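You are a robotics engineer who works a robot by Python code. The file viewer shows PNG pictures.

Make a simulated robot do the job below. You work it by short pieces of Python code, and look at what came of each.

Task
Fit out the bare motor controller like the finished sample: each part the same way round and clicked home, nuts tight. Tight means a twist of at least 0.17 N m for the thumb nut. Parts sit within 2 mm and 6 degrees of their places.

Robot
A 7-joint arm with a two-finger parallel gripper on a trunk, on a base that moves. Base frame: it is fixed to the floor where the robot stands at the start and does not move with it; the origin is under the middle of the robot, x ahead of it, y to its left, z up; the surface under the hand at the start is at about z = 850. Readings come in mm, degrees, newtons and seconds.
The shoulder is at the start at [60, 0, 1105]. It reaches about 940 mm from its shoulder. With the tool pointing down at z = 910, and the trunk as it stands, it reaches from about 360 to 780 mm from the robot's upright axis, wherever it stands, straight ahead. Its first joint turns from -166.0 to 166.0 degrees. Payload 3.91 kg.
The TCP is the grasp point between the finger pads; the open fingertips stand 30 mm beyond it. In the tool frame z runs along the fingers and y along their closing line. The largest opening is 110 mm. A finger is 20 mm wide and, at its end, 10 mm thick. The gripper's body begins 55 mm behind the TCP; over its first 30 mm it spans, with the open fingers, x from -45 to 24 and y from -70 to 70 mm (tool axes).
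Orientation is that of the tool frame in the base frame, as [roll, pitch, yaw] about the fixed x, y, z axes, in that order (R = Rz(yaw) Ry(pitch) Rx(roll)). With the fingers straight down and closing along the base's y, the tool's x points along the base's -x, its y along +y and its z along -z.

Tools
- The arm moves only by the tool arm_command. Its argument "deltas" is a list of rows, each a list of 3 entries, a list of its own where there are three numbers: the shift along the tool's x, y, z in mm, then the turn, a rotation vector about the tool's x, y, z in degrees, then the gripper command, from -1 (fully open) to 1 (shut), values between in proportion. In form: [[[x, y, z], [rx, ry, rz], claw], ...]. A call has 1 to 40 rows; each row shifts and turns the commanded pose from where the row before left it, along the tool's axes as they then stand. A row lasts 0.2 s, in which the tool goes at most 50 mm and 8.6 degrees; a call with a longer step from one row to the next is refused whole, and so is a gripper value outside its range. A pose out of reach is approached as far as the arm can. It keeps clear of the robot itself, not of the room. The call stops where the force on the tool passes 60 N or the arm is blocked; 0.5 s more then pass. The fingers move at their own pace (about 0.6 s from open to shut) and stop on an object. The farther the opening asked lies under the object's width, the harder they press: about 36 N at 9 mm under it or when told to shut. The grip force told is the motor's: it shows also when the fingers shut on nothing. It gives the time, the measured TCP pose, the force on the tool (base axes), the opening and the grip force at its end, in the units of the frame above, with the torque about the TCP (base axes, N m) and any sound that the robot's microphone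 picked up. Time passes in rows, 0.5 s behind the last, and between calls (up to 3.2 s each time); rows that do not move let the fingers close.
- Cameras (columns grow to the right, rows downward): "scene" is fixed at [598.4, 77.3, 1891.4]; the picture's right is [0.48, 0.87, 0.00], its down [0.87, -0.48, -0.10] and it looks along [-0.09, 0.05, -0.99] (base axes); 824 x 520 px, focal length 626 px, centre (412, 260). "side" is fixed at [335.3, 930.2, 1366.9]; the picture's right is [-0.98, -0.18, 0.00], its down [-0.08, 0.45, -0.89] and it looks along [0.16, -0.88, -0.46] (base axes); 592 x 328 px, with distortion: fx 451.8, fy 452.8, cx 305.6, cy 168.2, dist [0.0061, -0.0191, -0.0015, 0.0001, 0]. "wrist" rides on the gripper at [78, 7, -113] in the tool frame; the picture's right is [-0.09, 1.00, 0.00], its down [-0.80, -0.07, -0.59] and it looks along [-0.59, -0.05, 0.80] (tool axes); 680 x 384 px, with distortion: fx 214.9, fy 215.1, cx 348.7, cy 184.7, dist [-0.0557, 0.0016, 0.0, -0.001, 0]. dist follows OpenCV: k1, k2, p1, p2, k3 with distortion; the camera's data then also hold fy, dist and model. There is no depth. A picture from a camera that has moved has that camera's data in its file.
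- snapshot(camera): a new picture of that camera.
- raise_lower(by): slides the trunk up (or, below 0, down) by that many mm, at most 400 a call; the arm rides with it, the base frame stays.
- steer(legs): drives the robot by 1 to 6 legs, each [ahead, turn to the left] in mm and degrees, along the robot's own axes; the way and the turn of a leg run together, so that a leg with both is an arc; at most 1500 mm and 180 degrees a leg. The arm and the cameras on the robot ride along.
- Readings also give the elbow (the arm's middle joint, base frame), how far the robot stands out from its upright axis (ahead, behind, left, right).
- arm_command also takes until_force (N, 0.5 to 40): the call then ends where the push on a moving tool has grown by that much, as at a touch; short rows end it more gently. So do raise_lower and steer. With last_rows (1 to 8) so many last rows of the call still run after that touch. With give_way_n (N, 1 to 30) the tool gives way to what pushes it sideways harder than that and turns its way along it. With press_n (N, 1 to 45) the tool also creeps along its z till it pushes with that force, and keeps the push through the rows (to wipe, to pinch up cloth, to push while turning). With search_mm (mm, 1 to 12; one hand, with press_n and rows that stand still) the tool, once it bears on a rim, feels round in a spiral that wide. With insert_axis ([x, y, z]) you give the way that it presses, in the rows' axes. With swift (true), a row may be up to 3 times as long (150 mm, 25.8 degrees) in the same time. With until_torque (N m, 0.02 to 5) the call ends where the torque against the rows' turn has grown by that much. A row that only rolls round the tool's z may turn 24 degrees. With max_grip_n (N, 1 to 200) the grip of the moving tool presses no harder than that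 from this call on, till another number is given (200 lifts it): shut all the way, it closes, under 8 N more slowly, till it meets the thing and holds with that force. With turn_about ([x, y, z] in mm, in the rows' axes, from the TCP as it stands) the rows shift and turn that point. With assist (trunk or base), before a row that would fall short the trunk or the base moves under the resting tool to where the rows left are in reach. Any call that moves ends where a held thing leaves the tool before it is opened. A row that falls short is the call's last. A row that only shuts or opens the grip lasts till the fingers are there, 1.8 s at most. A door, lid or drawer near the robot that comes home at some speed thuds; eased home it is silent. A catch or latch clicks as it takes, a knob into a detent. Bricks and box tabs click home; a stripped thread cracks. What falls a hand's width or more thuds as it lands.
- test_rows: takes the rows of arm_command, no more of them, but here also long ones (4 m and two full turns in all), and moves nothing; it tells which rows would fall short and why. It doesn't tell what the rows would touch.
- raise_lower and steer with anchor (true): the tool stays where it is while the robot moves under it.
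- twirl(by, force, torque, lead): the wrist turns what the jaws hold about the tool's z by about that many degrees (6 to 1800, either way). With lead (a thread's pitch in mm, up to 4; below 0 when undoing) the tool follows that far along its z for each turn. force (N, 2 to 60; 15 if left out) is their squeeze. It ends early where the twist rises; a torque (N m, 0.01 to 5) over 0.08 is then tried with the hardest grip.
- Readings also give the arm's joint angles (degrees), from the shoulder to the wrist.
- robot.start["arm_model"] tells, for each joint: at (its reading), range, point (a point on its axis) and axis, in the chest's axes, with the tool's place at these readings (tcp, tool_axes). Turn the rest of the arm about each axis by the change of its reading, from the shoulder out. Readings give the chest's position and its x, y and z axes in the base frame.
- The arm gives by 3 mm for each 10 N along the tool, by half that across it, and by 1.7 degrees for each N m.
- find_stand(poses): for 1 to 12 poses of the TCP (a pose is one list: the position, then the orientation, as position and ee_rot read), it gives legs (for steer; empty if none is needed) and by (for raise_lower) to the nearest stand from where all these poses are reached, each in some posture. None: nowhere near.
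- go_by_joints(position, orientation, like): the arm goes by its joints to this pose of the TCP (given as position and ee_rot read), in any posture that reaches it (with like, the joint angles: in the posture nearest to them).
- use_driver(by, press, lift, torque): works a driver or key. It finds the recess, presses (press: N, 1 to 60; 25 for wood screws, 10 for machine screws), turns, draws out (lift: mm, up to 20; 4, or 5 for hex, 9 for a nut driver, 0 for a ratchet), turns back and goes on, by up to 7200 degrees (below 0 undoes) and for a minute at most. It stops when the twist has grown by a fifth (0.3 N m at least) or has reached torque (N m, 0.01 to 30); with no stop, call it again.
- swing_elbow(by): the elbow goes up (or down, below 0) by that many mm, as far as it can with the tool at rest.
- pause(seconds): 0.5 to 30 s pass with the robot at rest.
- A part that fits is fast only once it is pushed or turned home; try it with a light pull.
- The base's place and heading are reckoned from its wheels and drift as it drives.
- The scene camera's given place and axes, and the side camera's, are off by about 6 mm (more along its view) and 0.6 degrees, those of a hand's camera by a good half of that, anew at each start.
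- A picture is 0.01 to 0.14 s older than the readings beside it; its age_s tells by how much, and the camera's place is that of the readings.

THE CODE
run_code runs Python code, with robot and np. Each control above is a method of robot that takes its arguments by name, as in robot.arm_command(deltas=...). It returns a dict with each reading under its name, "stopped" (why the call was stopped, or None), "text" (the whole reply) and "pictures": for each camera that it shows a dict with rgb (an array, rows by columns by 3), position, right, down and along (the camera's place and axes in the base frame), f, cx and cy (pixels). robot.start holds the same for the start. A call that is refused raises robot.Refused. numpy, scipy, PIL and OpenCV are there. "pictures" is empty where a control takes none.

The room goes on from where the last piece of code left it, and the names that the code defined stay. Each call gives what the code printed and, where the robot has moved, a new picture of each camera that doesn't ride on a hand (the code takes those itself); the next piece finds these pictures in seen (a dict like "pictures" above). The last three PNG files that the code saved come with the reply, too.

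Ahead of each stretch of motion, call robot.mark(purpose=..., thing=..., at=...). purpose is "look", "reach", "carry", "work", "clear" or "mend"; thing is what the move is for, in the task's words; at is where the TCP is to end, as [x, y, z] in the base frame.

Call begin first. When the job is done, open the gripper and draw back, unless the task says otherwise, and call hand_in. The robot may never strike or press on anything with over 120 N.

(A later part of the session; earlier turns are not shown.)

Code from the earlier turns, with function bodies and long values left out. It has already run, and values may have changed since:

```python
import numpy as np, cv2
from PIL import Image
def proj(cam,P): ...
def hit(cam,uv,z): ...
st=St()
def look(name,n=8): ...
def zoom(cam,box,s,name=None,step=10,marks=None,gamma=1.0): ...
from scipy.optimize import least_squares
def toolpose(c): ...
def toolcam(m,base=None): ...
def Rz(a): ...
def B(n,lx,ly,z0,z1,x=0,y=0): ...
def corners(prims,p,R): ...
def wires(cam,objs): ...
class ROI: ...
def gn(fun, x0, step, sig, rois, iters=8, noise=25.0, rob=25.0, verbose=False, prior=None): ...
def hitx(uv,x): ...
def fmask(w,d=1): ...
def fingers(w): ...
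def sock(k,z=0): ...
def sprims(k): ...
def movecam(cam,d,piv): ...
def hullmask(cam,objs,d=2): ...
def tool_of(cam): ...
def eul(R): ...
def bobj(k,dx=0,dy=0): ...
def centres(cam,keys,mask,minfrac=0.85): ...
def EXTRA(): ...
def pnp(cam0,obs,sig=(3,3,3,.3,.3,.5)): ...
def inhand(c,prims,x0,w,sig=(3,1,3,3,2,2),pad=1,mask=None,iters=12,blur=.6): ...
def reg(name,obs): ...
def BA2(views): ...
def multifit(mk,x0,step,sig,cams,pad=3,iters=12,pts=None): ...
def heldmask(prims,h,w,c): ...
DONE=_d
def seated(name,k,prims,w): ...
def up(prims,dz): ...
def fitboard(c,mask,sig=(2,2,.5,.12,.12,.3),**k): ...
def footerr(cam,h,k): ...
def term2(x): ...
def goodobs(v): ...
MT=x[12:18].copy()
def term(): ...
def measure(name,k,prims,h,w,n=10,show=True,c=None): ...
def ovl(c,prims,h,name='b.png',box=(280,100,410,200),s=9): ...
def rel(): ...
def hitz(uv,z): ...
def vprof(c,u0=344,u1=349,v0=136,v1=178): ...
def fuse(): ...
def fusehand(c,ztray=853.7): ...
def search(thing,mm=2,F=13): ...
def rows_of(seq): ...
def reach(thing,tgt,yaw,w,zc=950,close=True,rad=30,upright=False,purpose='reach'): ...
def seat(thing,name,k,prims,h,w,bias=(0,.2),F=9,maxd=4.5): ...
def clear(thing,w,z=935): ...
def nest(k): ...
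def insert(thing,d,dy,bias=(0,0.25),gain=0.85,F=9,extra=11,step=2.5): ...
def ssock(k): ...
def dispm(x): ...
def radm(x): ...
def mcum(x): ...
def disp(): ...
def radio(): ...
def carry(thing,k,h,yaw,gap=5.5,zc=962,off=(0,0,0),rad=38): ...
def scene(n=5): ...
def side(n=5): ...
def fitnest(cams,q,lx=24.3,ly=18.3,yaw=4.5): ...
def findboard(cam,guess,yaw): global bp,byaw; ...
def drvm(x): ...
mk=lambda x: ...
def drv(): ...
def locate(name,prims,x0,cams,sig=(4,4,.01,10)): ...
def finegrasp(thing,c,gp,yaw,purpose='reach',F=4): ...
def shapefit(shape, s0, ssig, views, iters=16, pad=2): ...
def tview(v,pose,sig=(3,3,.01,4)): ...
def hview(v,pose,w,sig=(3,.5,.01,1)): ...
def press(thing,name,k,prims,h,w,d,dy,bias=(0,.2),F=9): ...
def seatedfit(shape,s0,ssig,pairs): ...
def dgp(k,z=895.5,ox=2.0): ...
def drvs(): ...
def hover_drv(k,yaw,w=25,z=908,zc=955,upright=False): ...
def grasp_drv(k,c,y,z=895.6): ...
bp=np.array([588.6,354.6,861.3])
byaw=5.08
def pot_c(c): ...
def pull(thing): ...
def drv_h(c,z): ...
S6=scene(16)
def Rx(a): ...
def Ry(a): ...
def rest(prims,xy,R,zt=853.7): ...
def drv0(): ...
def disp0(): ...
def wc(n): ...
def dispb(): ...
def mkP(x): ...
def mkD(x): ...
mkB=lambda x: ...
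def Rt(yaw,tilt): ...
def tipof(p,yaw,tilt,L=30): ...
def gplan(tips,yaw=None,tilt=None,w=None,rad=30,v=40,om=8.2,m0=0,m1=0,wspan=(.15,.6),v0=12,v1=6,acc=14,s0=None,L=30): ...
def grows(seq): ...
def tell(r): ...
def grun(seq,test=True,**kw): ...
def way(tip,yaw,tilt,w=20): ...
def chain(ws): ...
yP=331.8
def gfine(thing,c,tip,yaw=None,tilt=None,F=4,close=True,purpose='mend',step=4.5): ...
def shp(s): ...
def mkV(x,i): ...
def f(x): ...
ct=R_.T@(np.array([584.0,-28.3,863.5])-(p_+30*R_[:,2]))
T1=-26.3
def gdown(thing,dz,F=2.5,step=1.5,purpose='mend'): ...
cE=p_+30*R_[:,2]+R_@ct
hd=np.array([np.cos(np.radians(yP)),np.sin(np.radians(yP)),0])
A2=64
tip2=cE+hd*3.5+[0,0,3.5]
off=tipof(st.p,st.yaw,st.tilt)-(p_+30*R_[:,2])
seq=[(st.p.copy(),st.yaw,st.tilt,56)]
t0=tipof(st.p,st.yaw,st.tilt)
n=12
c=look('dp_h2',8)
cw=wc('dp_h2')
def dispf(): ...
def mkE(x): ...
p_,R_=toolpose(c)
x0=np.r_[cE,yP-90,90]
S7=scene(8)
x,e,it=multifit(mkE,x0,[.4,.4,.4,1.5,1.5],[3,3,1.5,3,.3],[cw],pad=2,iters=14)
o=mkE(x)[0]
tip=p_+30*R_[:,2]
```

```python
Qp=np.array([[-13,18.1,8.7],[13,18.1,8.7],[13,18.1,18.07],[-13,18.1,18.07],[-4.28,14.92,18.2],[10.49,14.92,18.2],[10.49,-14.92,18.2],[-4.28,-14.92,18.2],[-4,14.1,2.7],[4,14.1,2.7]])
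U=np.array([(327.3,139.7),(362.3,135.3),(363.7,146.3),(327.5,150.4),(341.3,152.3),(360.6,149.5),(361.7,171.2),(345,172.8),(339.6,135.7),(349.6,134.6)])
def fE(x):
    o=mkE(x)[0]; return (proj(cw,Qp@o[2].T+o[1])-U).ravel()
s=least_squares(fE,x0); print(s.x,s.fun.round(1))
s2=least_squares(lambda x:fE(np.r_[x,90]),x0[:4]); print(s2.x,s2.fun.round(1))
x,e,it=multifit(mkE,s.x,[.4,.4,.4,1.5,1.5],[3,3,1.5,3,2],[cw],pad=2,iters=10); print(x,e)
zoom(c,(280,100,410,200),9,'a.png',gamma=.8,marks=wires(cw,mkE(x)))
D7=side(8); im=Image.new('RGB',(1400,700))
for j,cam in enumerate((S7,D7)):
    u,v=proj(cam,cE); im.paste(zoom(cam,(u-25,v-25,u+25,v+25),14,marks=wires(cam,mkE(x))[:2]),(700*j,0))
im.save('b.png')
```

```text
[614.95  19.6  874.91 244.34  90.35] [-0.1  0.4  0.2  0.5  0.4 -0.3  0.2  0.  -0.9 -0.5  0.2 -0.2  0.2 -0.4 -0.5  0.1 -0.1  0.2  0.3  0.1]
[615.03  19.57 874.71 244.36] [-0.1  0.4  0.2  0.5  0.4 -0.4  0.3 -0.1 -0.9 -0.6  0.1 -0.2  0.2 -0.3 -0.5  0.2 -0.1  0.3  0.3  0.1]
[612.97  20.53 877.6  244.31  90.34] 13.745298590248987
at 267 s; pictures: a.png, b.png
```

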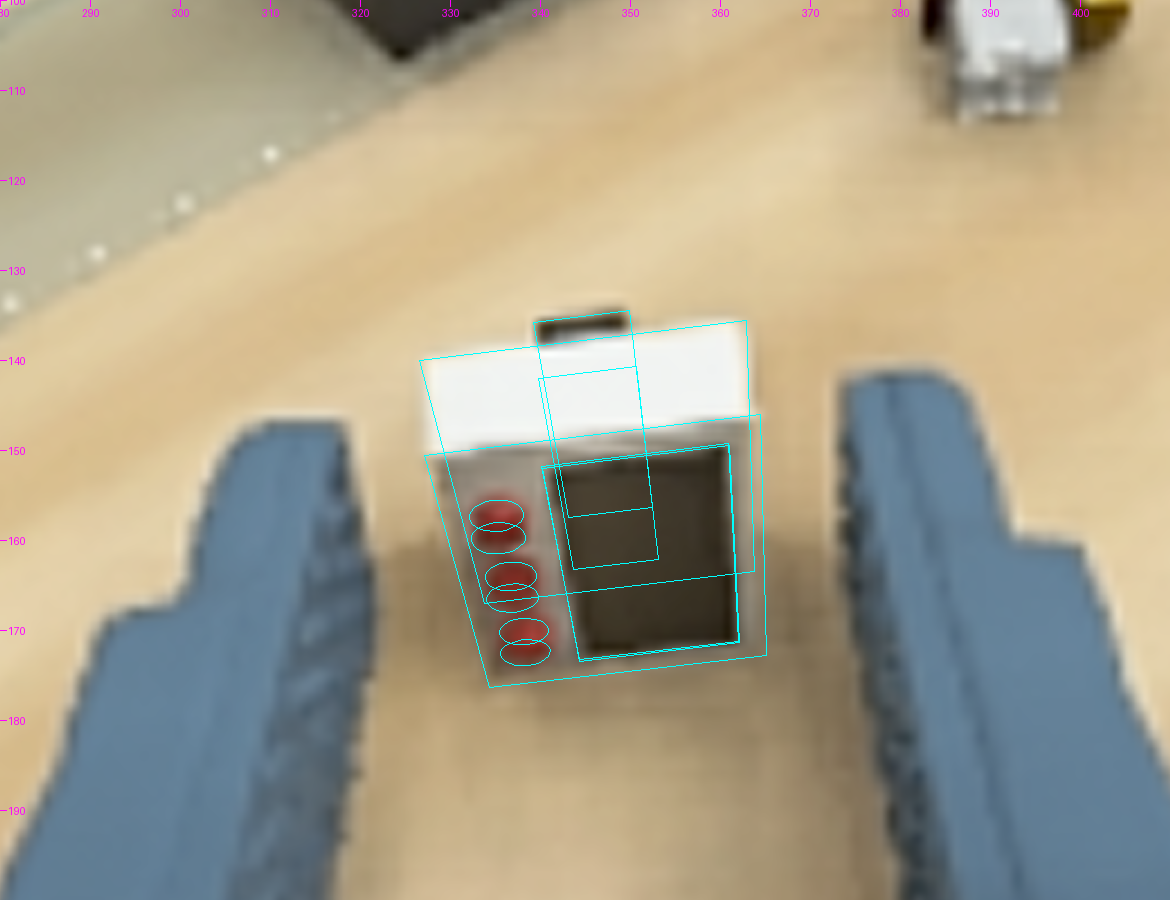

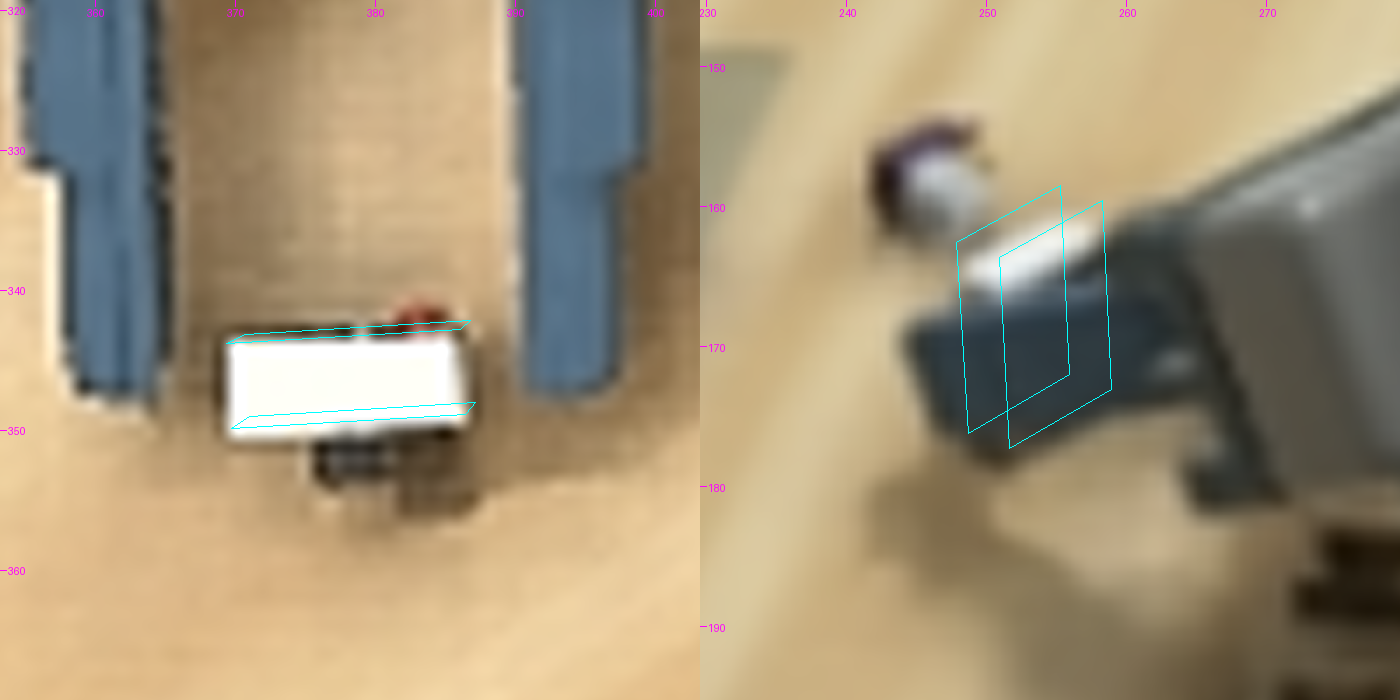

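```python
yQ=334.3; hd=np.array([np.cos(np.radians(yQ)),np.sin(np.radians(yQ)),0])
cQ=np.array([615.2,19.5,874.2]); tipQ=cQ+hd*4.0+[0,0,3.8]
r=gfine('display',c,tipQ,yaw=st.yaw+2.6)
c=look('dp_g2',10); cw=wc('dp_g2'); S7=scene(8); D7=side(8)
x,e,it=multifit(mkE,np.r_[cQ,244.3,90],[.4,.4,.4,1.5,1.5],[3,3,1.,2,.5],[cw],pad=2,iters=12); print(x,e); xE=x.copy()
zoom(c,(280,100,410,200),9,'a.png',gamma=.8,marks=wires(cw,mkE(x)))
p_,R_=toolpose(c); print(p_,eul(R_)); o=mkE(x)[0]; print('tip in part',o[2].T@(p_+30*R_[:,2]-o[1]))
im=Image.new('RGB',(1400,700))
for j,cam in enumerate((S7,D7)):
    u,v=proj(cam,cQ); im.paste(zoom(cam,(u-25,v-25,u+25,v+25),14,marks=wires(cam,mkE(x))[:2]+wires(cam,[(fingers(25)[:2],p_,R_)])),(700*j,0))
im.save('b.png')
```

```text
t=268.3 pos=[592.8, 29.5, 891.0] rot=[180.0, -64.7, -25.6] F=[-0.3, -0.6, -0.8] M=[0.04, 0.02, 0.04] w=24.9 gf=36.0 stopped=None
   > joint angles: [-27.3, 50.3, -12.1, 125.4, -136.0, 54.6, 3.6]
   > joints allow a turn about the tool's z of: [240.0, -230.0]
[610.62  20.77 879.95 243.92  90.54] 9.560645826961427
[593.74  29.48 890.85] [-179.95  -64.62  -25.67]
tip in part [-0.63 -2.04  5.31]
at 268 s; pictures: scene, side, a.png, b.png
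```

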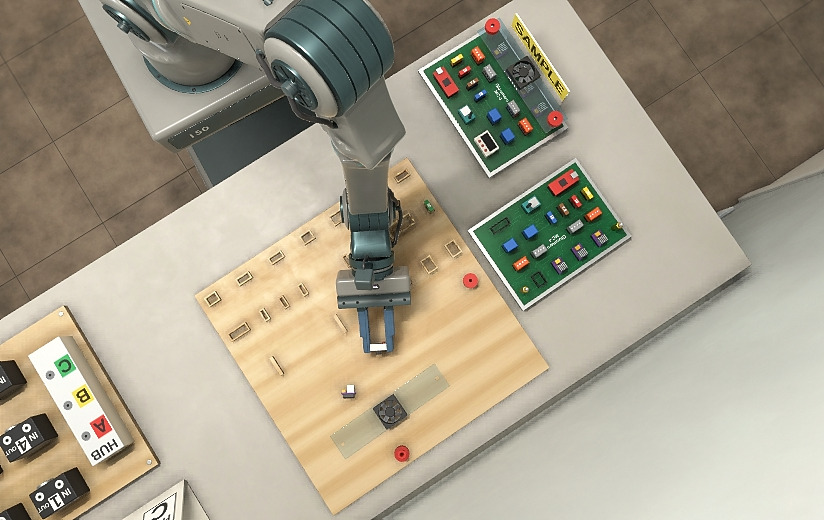

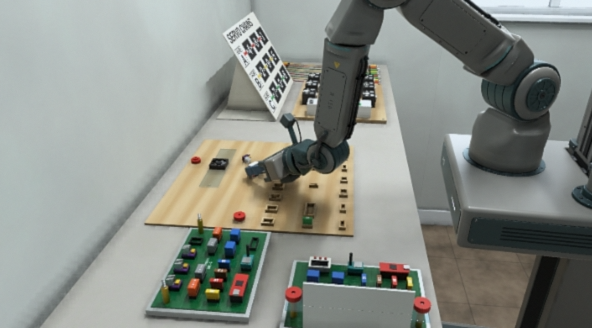

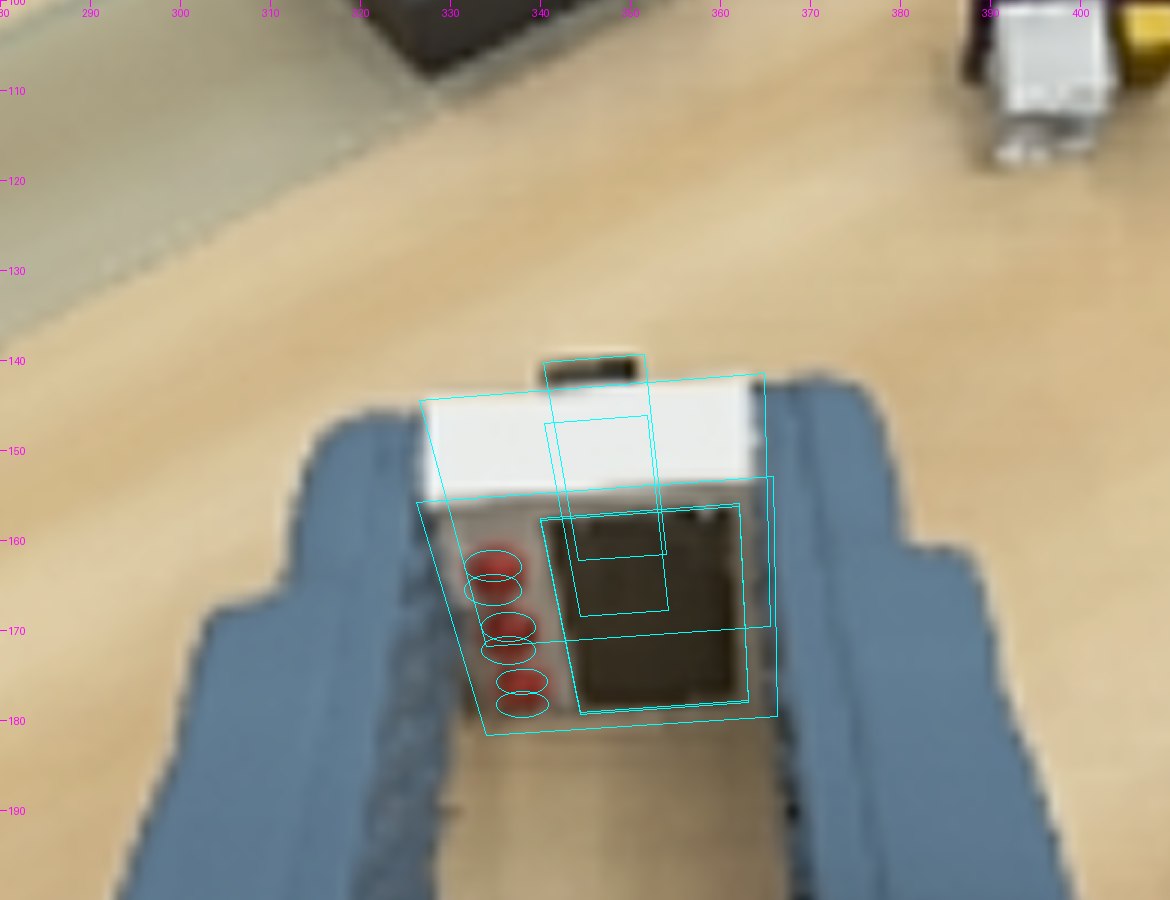

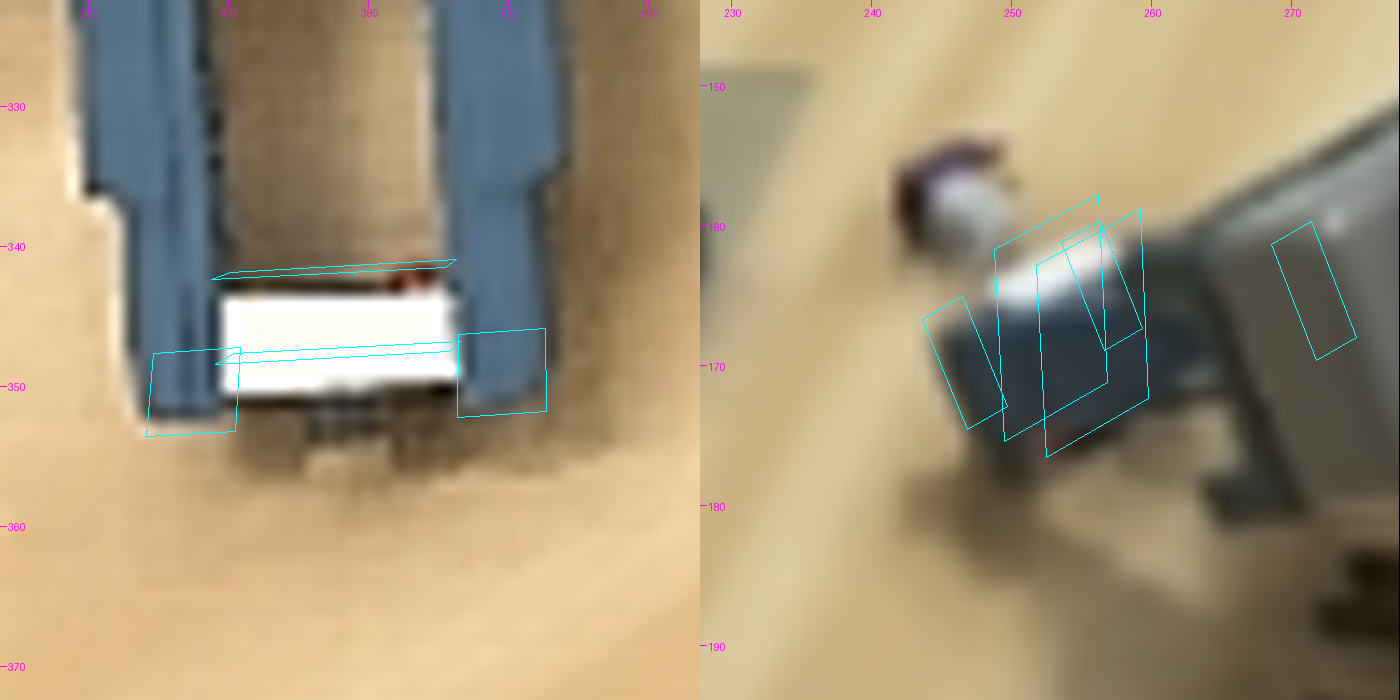

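```python
def Rpt(a): # part axes in the tool frame, for a tool that ends at tilt -a, yaw 90 with the part at yaw 0
    return Rt(90,-a).T
def hp(x): # x: fingertip centre in part axes, a
    R=Rpt(x[3]); return np.array([0,0,30.])-R@np.array(x[:3]),R
def ihfit(c,x0,sig,w=26):
    tcam=toolcam(MT,c); mk=lambda x:[(dispf(),)+hp(x),(fingers(w),np.zeros(3),np.eye(3))]
    a=ROI(tcam,corners(*mk(x0)[0]),pad=2)
    x,sd,e=gn(lambda x:[a.res(tcam,mk(x))],x0,[.3,.3,.3,1],sig,[a],noise=12,rob=15,iters=12); return x,e,(a,tcam,mk(x))
for z in (8,9,10,11,12):
    x,e,it=ihfit(c,[-.3,4.4+(z-9.8)*1.43,z,25.4],[1,2,.01,.01]); print(x,e)
xh,e,it=ihfit(c,[-.3,4.4,9.8,25.4],[1,2,.01,.01]); zoom(c,(280,100,410,200),9,'a.png',gamma=.8,marks=wires(toolcam(MT),[(dispf(),)+hp(xh)]))
yF=byaw+90; TF=-25.4; tipF=sock('disp',5.5+6)+Rz(byaw)@xh[:3]; t0=tipof(st.p,st.yaw,st.tilt)
seq=gplan([np.r_[t0[:2],922],np.r_[tipF[:2],922],tipF],yF,TF,rad=25,m0=18,m1=18,v0=7,v1=5); print(len(seq),tipF)
print(robot.test_rows(deltas=grows(seq))['text'])
```

```text
[-0.22  1.84  8.   25.4 ] 15.733808996662596
[-0.08  3.23  9.   25.4 ] 15.806072350765204
[ 0.11  4.62  9.99 25.4 ] 16.294698433371607
[ 0.19  5.99 10.99 25.4 ] 17.365605239243177
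[ 0.24  7.42 11.99 25.4 ] 19.073160553213217
34 [538.02 292.23 882.59]
every row is in reach
at 268 s; pictures: scene, side, a.png
```

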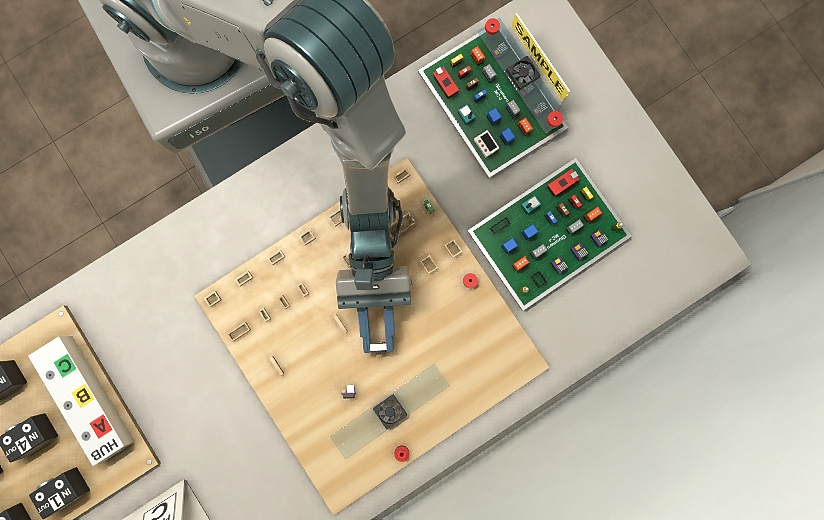

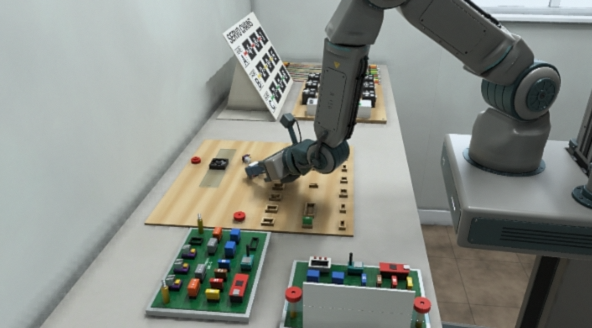

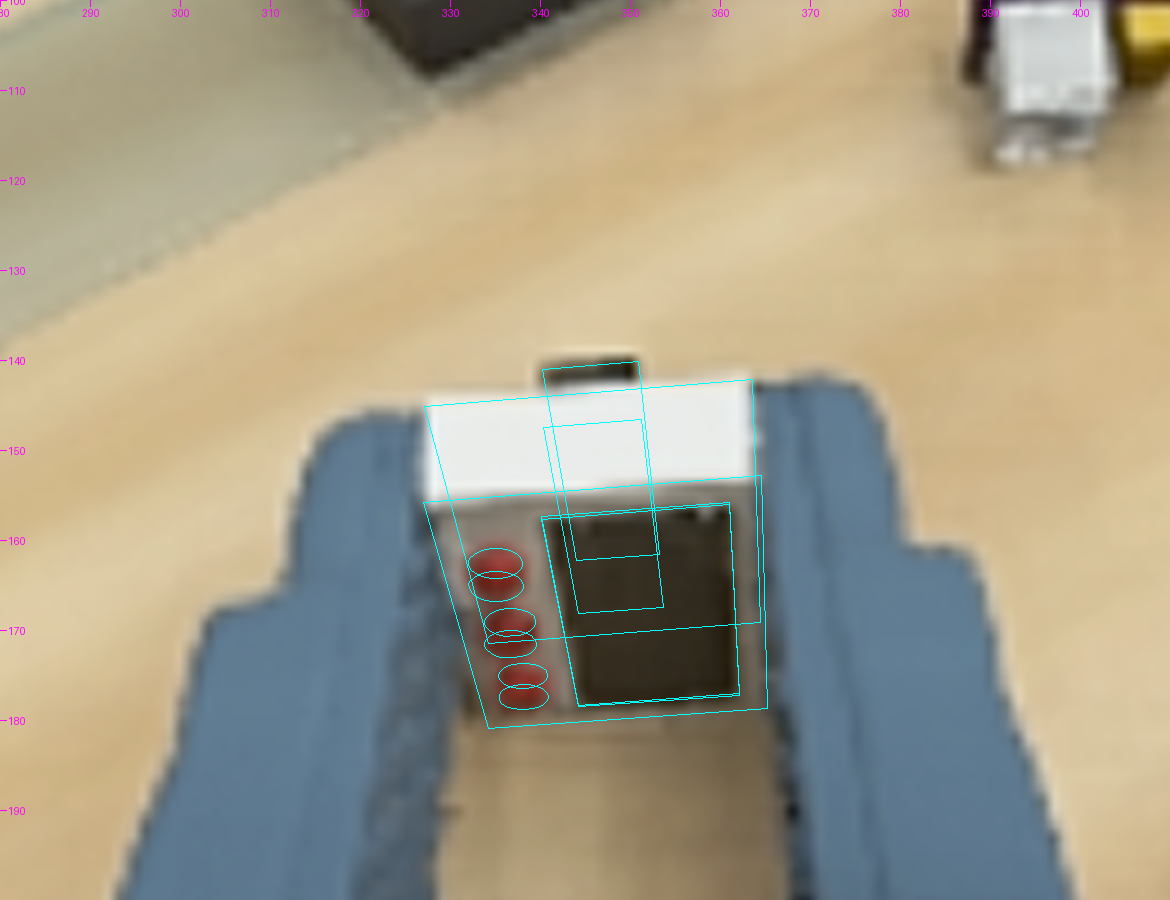

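```python
robot.mark(purpose='carry',thing='display',at=[float(v) for v in tipF-[0,0,11.5]-30*Rt(yF,TF)[:,2]])
r=grun(seq)
c=look('dp_s',10); S8=scene(10); D8=side(10)
def dmeasure(c,x):
    o=(dispf(),)+hp(x); mask=fmask(26,2)&hullmask(toolcam(MT,c),[o],3)
    cb,obs,res=fitboard(c,mask); p,R=tool_of(cb); f=p+R@o[1]; Rp=Rz(byaw).T@R@o[2]
    print(list(obs)); d=Rz(byaw).T@(sock('disp')-f); print('-> to socket (board axes)',d,'part rot',eul(Rp))
    zoom(c,(280,100,410,200),9,'a.png',gamma=.7,marks=wires(cb,[(sprims('disp'),bp,Rz(byaw))])[1::2]+wires(toolcam(MT),[(o[0][:1]+o[0][-1:],)+o[1:]]))
    return d,eul(Rp),cb
d,rp,cb=dmeasure(c,xh)
Image.fromarray(c['rgb']).resize((1360,768),Image.BICUBIC).save('c.png')
p_,R_=tool_of(cb); o=hp(xh); ob=[(dispf()[:1],p_+R_@o[0],R_@o[1]),(fingers(25)[:2],p_,R_)]
im=Image.new('RGB',(1400,700))
for j,cam in enumerate((S8,D8)):
    u,v=proj(cam,tipF); im.paste(zoom(cam,(u-30,v-30,u+30,v+30),700/60,marks=wires(cam,ob)),(700*j,0))
im.save('b.png')
```

```text
t=275.6 pos=[537.2, 306.4, 910.1] rot=[179.6, 25.8, 94.9] F=[0.5, -1.6, -0.2] M=[0.01, 0.01, 0.0] w=24.9 gf=35.9 stopped=None
   > joint angles: [-60.9, 58.9, -35.9, 79.0, 9.4, 62.5, 116.4]
   > joints allow a turn about the tool's z of: [80.0, -330.0]
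board: n 7 rms px 0.32 max 0.75 tool [537.39 305.57 909.68] [179.68  25.68  95.1 ] | readings [537.33 305.27 909.97] [179.65  25.77  94.94] | cmd (array([536.88, 305.05, 909.69]), 95.07999999999998)
['radio', 'rel2', 'f15', 'tg1', 'd1', 'd2', 'd3']
-> to socket (board axes) [ -0.8   -0.29 -11.57] part rot [-0.28 -0.29  0.16]
at 276 s; pictures: scene, side, a.png, c.png, b.png
```

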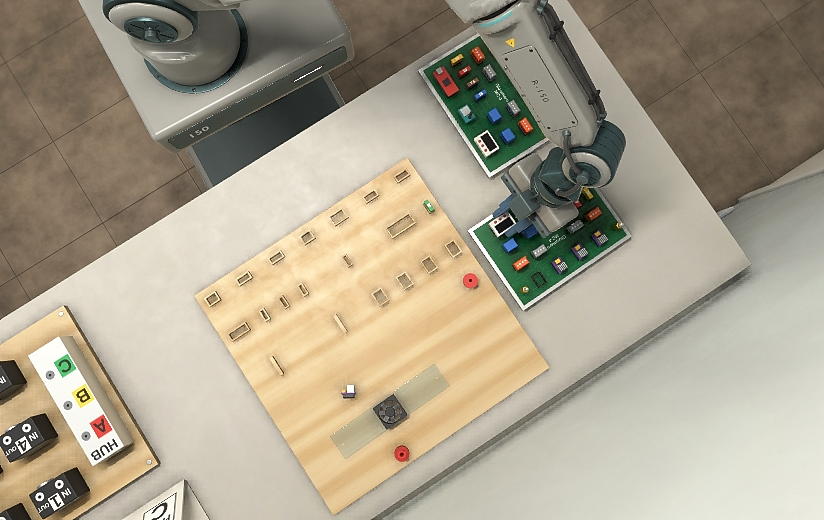

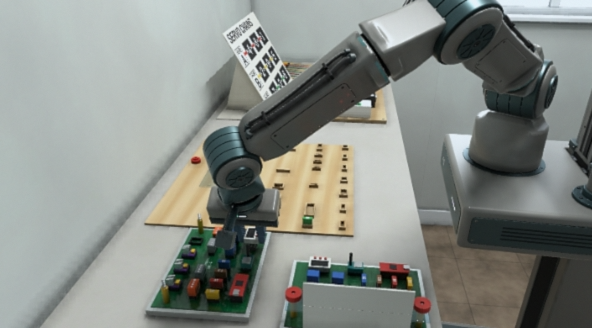

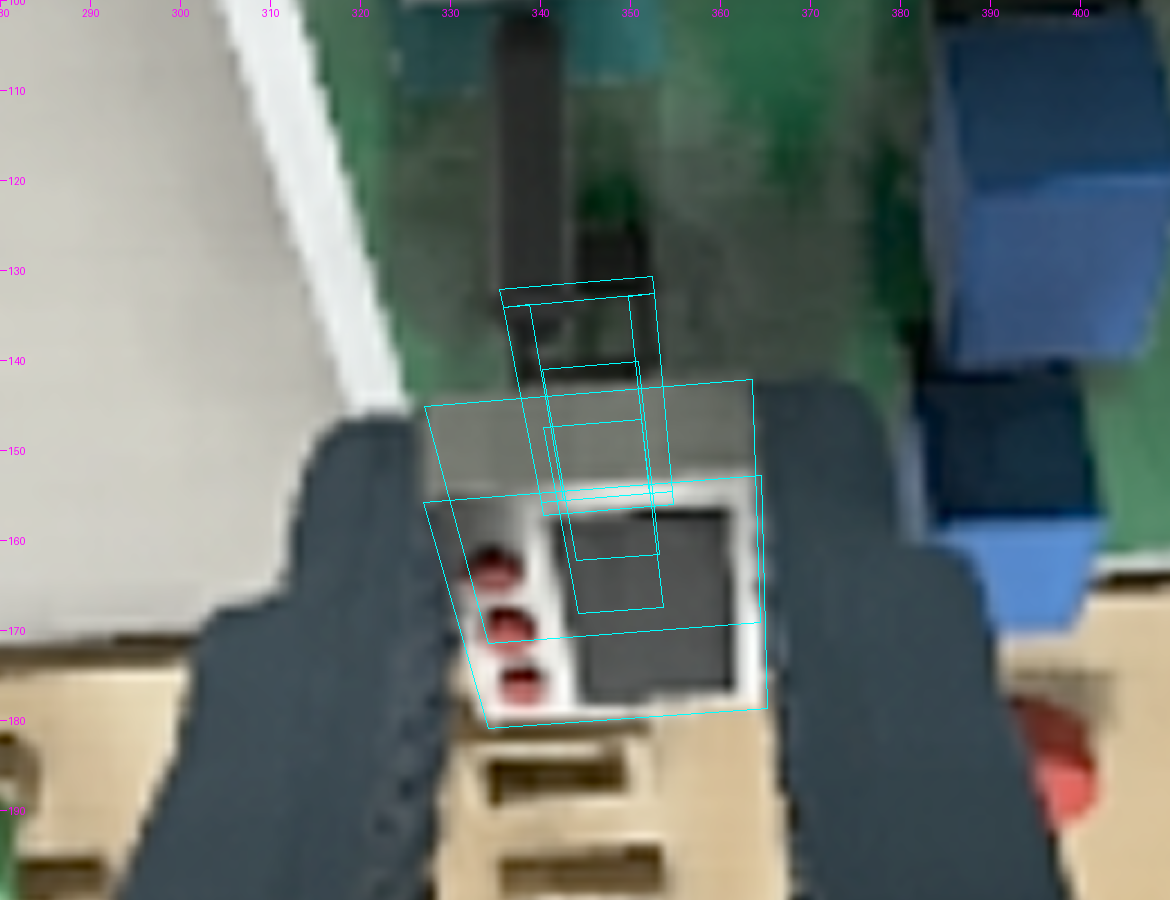

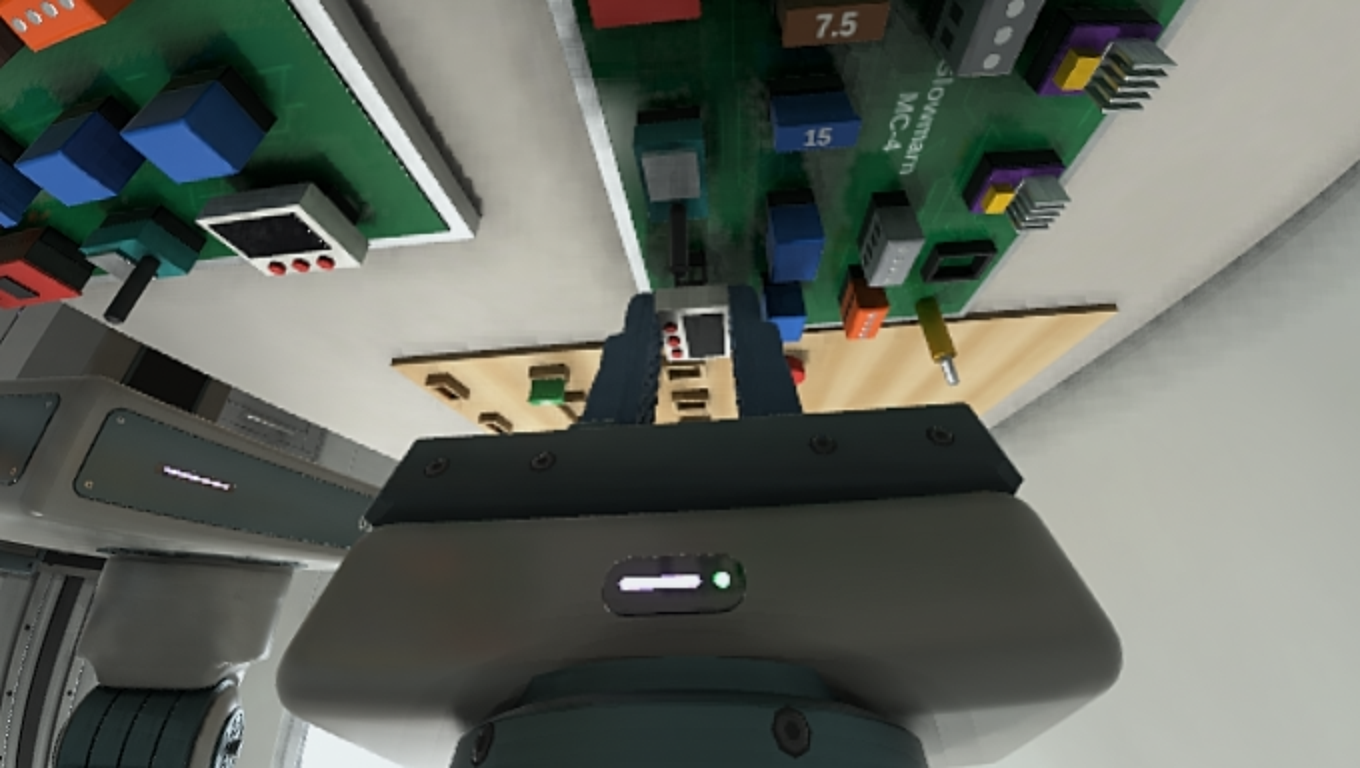

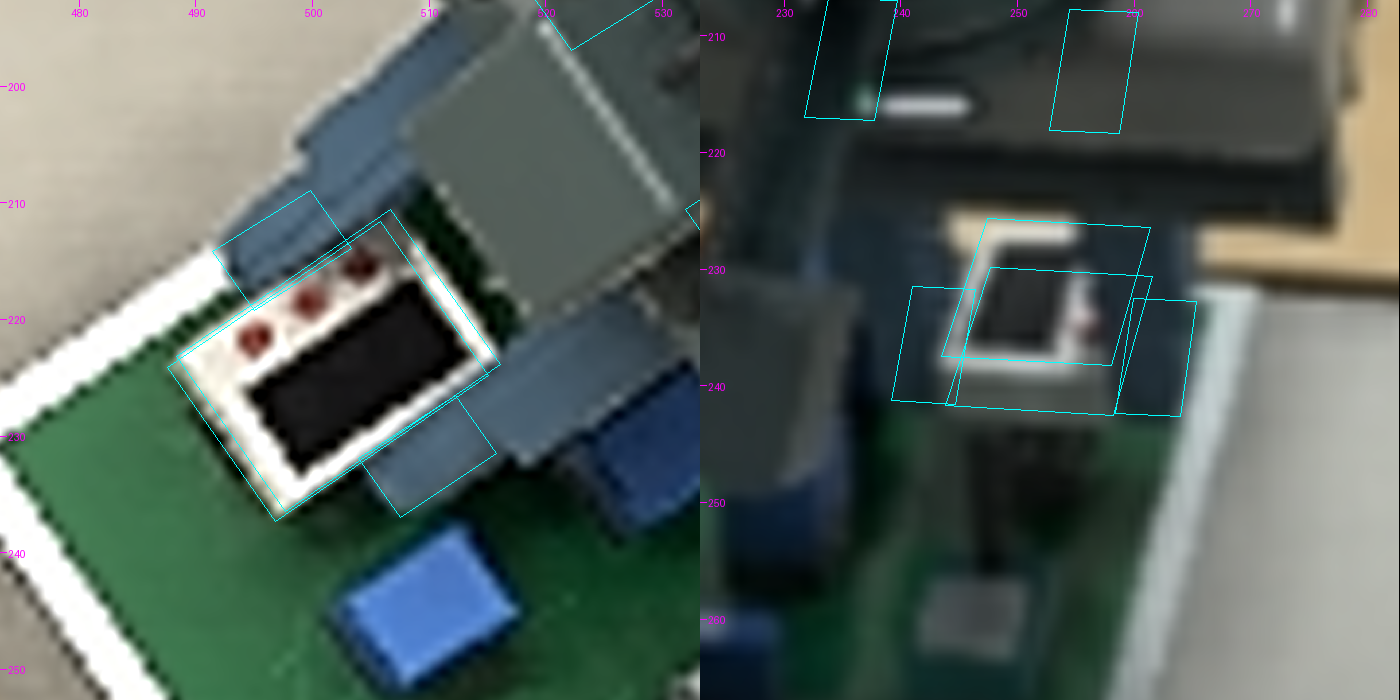

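```python
for S_ in (S6,S7):
    o=centres(S_,['disp'],np.ones((520,824),bool))['disp']; q=hit(S_,np.array(o[0]),o[1][2]); print('socket seen at',q,'model',o[1])
p_,R_=tool_of(cb); f=p_+R_@hp(xh)[0]
mk=lambda x:[(dispf(),np.array(x[:3]),Rz(x[3])),(fingers(26),p_,R_)]
y,e,it=multifit(mk,np.r_[f,byaw],[.4,.4,.4,1.5],[3,3,.01,1],[S8],pad=2,pts=corners(*mk(np.r_[f,byaw])[0])); print(f,y,e)
print('scene: to socket',Rz(byaw).T@(q-y[:3]))
```

```text
socket seen at [538.42 288.09 866.3 ] model [538.31 287.88 866.3 ]
socket seen at [538.41 287.91 866.3 ] model [538.31 287.88 866.3 ]
[539.08 288.25 872.87] [538.84 289.19 872.87   5.  ] 40.99370633691112
scene: to socket [-0.54 -1.23 -6.57]
at 276 s; pictures: none, as the robot has not moved
```

```python
e=Rz(byaw)@np.array([-0.65,-0.7,0]); pa=st.p+e+[0,0,-.8]; n=9
robot.mark(purpose='work',thing='display',at=[float(v) for v in pa-[0,0,11]])
seq=[(pa,st.yaw,st.tilt,0)]+[(pa-[0,0,2.5*i],st.yaw,st.tilt,0) for i in range(1,n+1)]; seq.append((seq[-1][0]-[0,0,1.7],st.yaw,st.tilt,0))
zr=st.r['position'][2]; r=grun(seq,until_force=9,last_rows=1)
if r['stopped'] or 'a touch' in r['text']: st.p[2]=r['position'][2]-0.3-r['force'][2]*0.3
print('sank',zr-r['position'][2])
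c=look('dp_in',8); d,rp,cb=dmeasure(c,xh)
```

```text
t=278.0 pos=[536.1, 304.7, 899.6] rot=[179.4, 25.4, 94.8] F=[-1.4, 0.3, -0.1] M=[0.02, 0.03, -0.03] w=24.9 gf=36.1 stopped=None
   > joint angles: [-60.8, 59.5, -35.6, 79.6, 9.8, 60.9, 116.6]
   > joints allow a turn about the tool's z of: [80.0, -330.0]
   > a touch in row 7; it went on from row 11
   > heard: snap
sank 10.5
board: n 7 rms px 0.36 max 0.90 tool [536.59 304.57 899.03] [179.32  25.16  94.9 ] | readings [535.83 304.49 898.95] [179.36  25.34  94.78] | cmd (array([536.29, 304.29, 899.33]), 95.07999999999998)
['radio', 'rel2', 'f15', 'tg1', 'd1', 'd2', 'd3']
-> to socket (board axes) [-0.1   0.29 -0.76] part rot [ 0.24 -0.61  0.11]
at 278 s; pictures: scene, side, a.png
```

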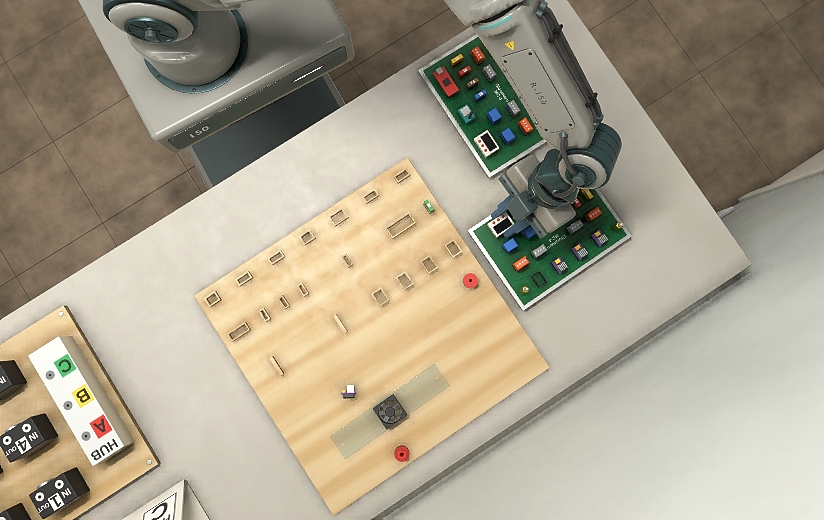

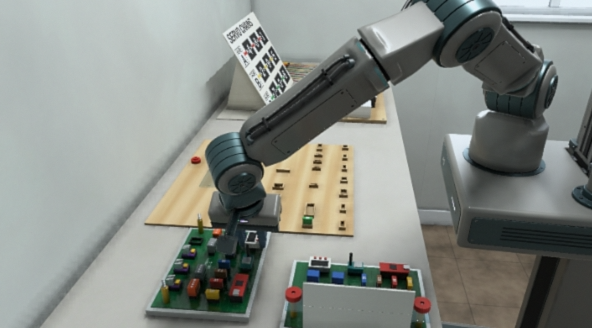

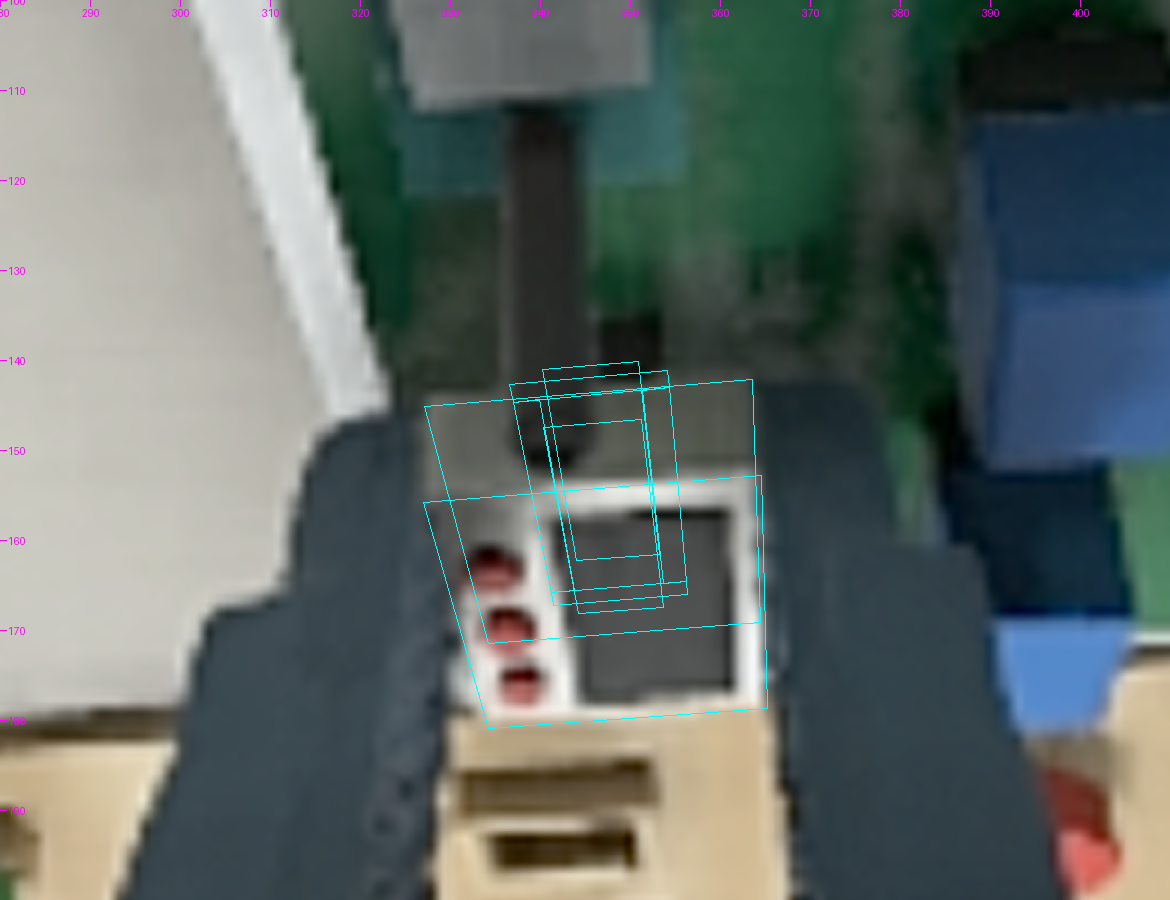

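```python
robot.mark(purpose='work',thing='display',at=[float(v) for v in st.p+[0,0,1]])
z=st.r['position'][2]; p0=st.p.copy()
r=grun([(p0+[0,0,.45*i],st.yaw,st.tilt,0) for i in range(1,7)],until_force=2.4)
if r['stopped']: st.p[2]=r['position'][2]
print('rose',r['position'][2]-z)
c=look('dp_in2',8); d,rp,cb=dmeasure(c,xh)
```

```text
t=279.7 pos=[536.1, 304.8, 899.6] rot=[179.4, 25.5, 94.6] F=[-0.5, -0.1, -0.4] M=[-0.03, 0.06, -0.02] w=24.9 gf=36.0 stopped=stopped in row 6: the force on the tool changed by as much as was asked; the commanded pose now lies on the row's line, as far along as the tool got
   > joint angles: [-60.9, 59.6, -35.6, 79.6, 9.7, 61.0, 116.6]
   > joints allow a turn about the tool's z of: [80.0, -330.0]
   > stopped in row 6: the force on the tool changed by as much as was asked; the commanded pose now lies on the row's line, as far along as the tool got
rose 0.0
board: n 7 rms px 0.38 max 0.95 tool [536.49 304.85 899.31] [179.39  25.36  94.85] | readings [535.83 304.87 899.8 ] [179.39  25.52  94.66] | cmd (array([536.29, 304.29, 899.6 ]), 95.07999999999998)
['radio', 'rel2', 'f15', 'tg1', 'd1', 'd2', 'd3']
-> to socket (board axes) [ 0.03  0.13 -1.11] part rot [ 0.04 -0.56  0.03]
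at 280 s; pictures: scene, side, a.png
```

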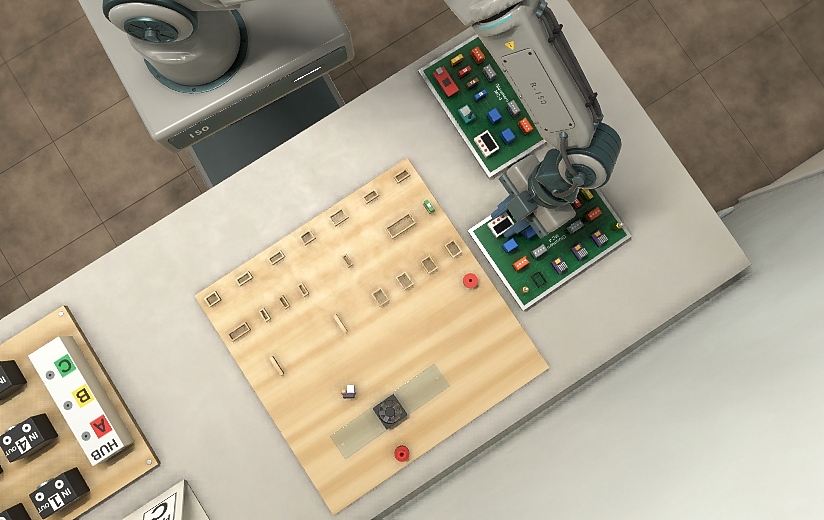

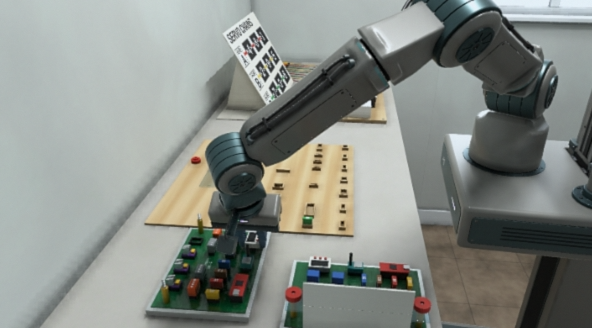

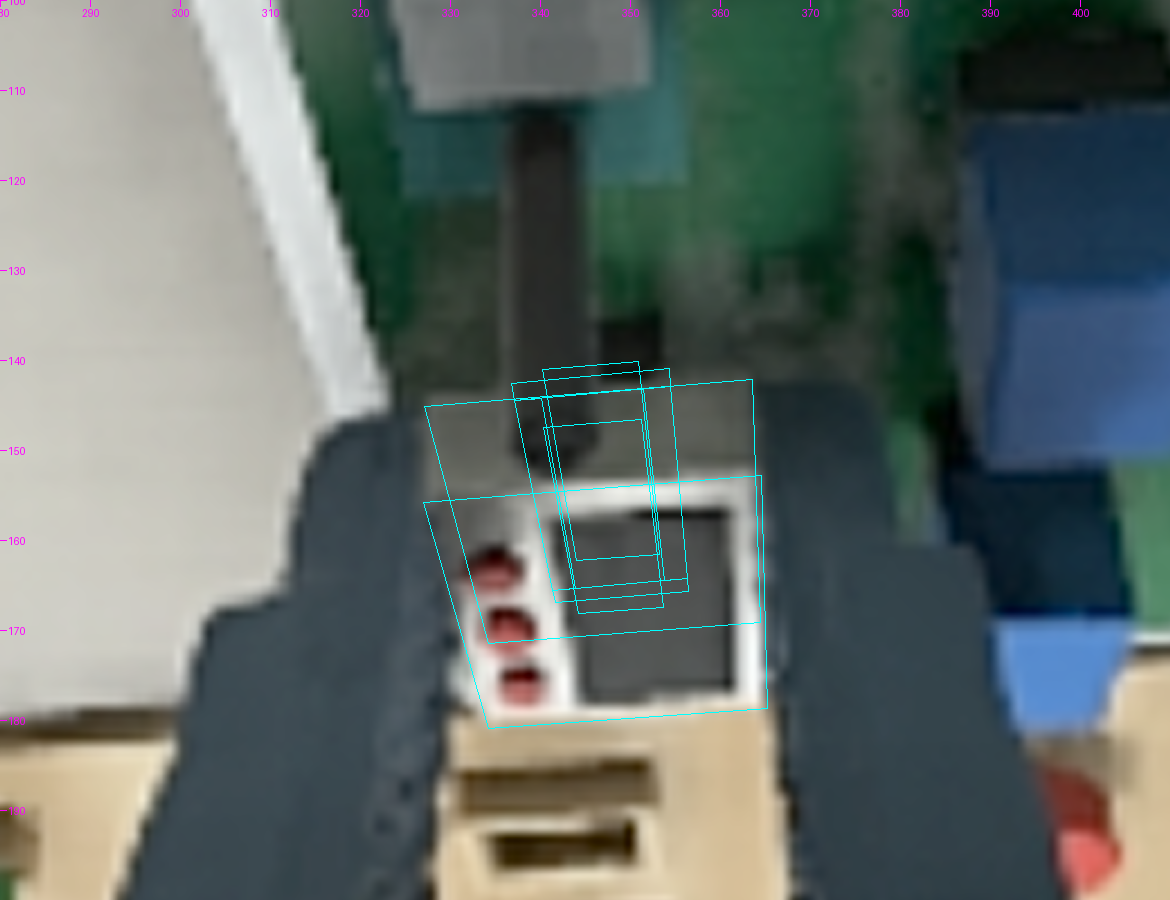

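```python
DONE['disp']=disp()
t0=tipof(st.p,st.yaw,st.tilt)
robot.mark(purpose='clear',thing='display',at=[float(v) for v in st.p+[0,0,40]])
seq=[(st.p.copy(),st.yaw,st.tilt,31)]+gplan([t0+[0,0,40]],v0=8,v1=16,s0=(st.p,st.yaw,st.tilt,31))
r=grun(seq)
yD=152.6; TD=-42; ax=Rt(yD,TD)[:,2]; tipD=np.array([654.7,-58.5,863.2])
robot.mark(purpose='mend',thing='driver',at=[float(v) for v in tipD-30*ax])
t0=tipof(st.p,st.yaw,st.tilt)
seq=gplan([np.r_[t0[:2],925],np.r_[(tipD-75*ax)[:2],922],tipD-50*ax,tipD-15*ax],yD,TD,35,rad=25,m0=10,m1=40,v0=16,v1=5)
r=grun(seq)
c=look('dD_h',8); cw=wc('dD_h'); S9=scene(8)
x,e,it=multifit(mkD,np.r_[654.6,-58.6,862.8,62.5,-102],[.4,.4,.4,1.5,1.5],[2,2,2,3,3],[cw],pad=2,iters=14); print(x,e)
zoom(c,(280,100,410,200),9,'a.png',gamma=.8,marks=wires(cw,mkD(x)))
p_,R_=toolpose(c); print(p_,eul(R_),'tip',p_+30*R_[:,2])
u,v=proj(S9,tipD); zoom(S9,(u-30,v-35,u+30,v+20),12,'b.png',marks=wires(S9,mkD(x)+[(fingers(35)[:2],p_,R_)]))
```

```text
t=281.2 pos=[535.9, 305.2, 939.6] rot=[179.3, 25.5, 94.6] F=[0.9, -0.1, -0.2] M=[0.02, -0.02, -0.02] w=30.9 gf=0.1 stopped=None
   > joint angles: [-61.6, 55.9, -36.8, 79.7, 8.5, 64.4, 116.0]
   > joints allow a turn about the tool's z of: [90.0, -330.0]
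t=284.4 pos=[627.2, -45.3, 898.5] rot=[-179.8, 42.3, 152.5] F=[-0.3, 0.5, 0.9] M=[-0.05, 0.05, -0.02] w=34.7 gf=0.1 stopped=None
   > joint angles: [-39.2, 54.2, -46.9, 116.8, -27.6, -15.9, 74.9]
   > joints allow a turn about the tool's z of: [280.0, -320.0]
[ 655.62  -57.99  864.     64.16 -103.48] 22.26052219486396
[627.87 -45.4  898.31] [-179.87   42.32  152.55] tip [645.76 -54.77 876.13]
at 284 s; pictures: scene, side, a.png, b.png
```

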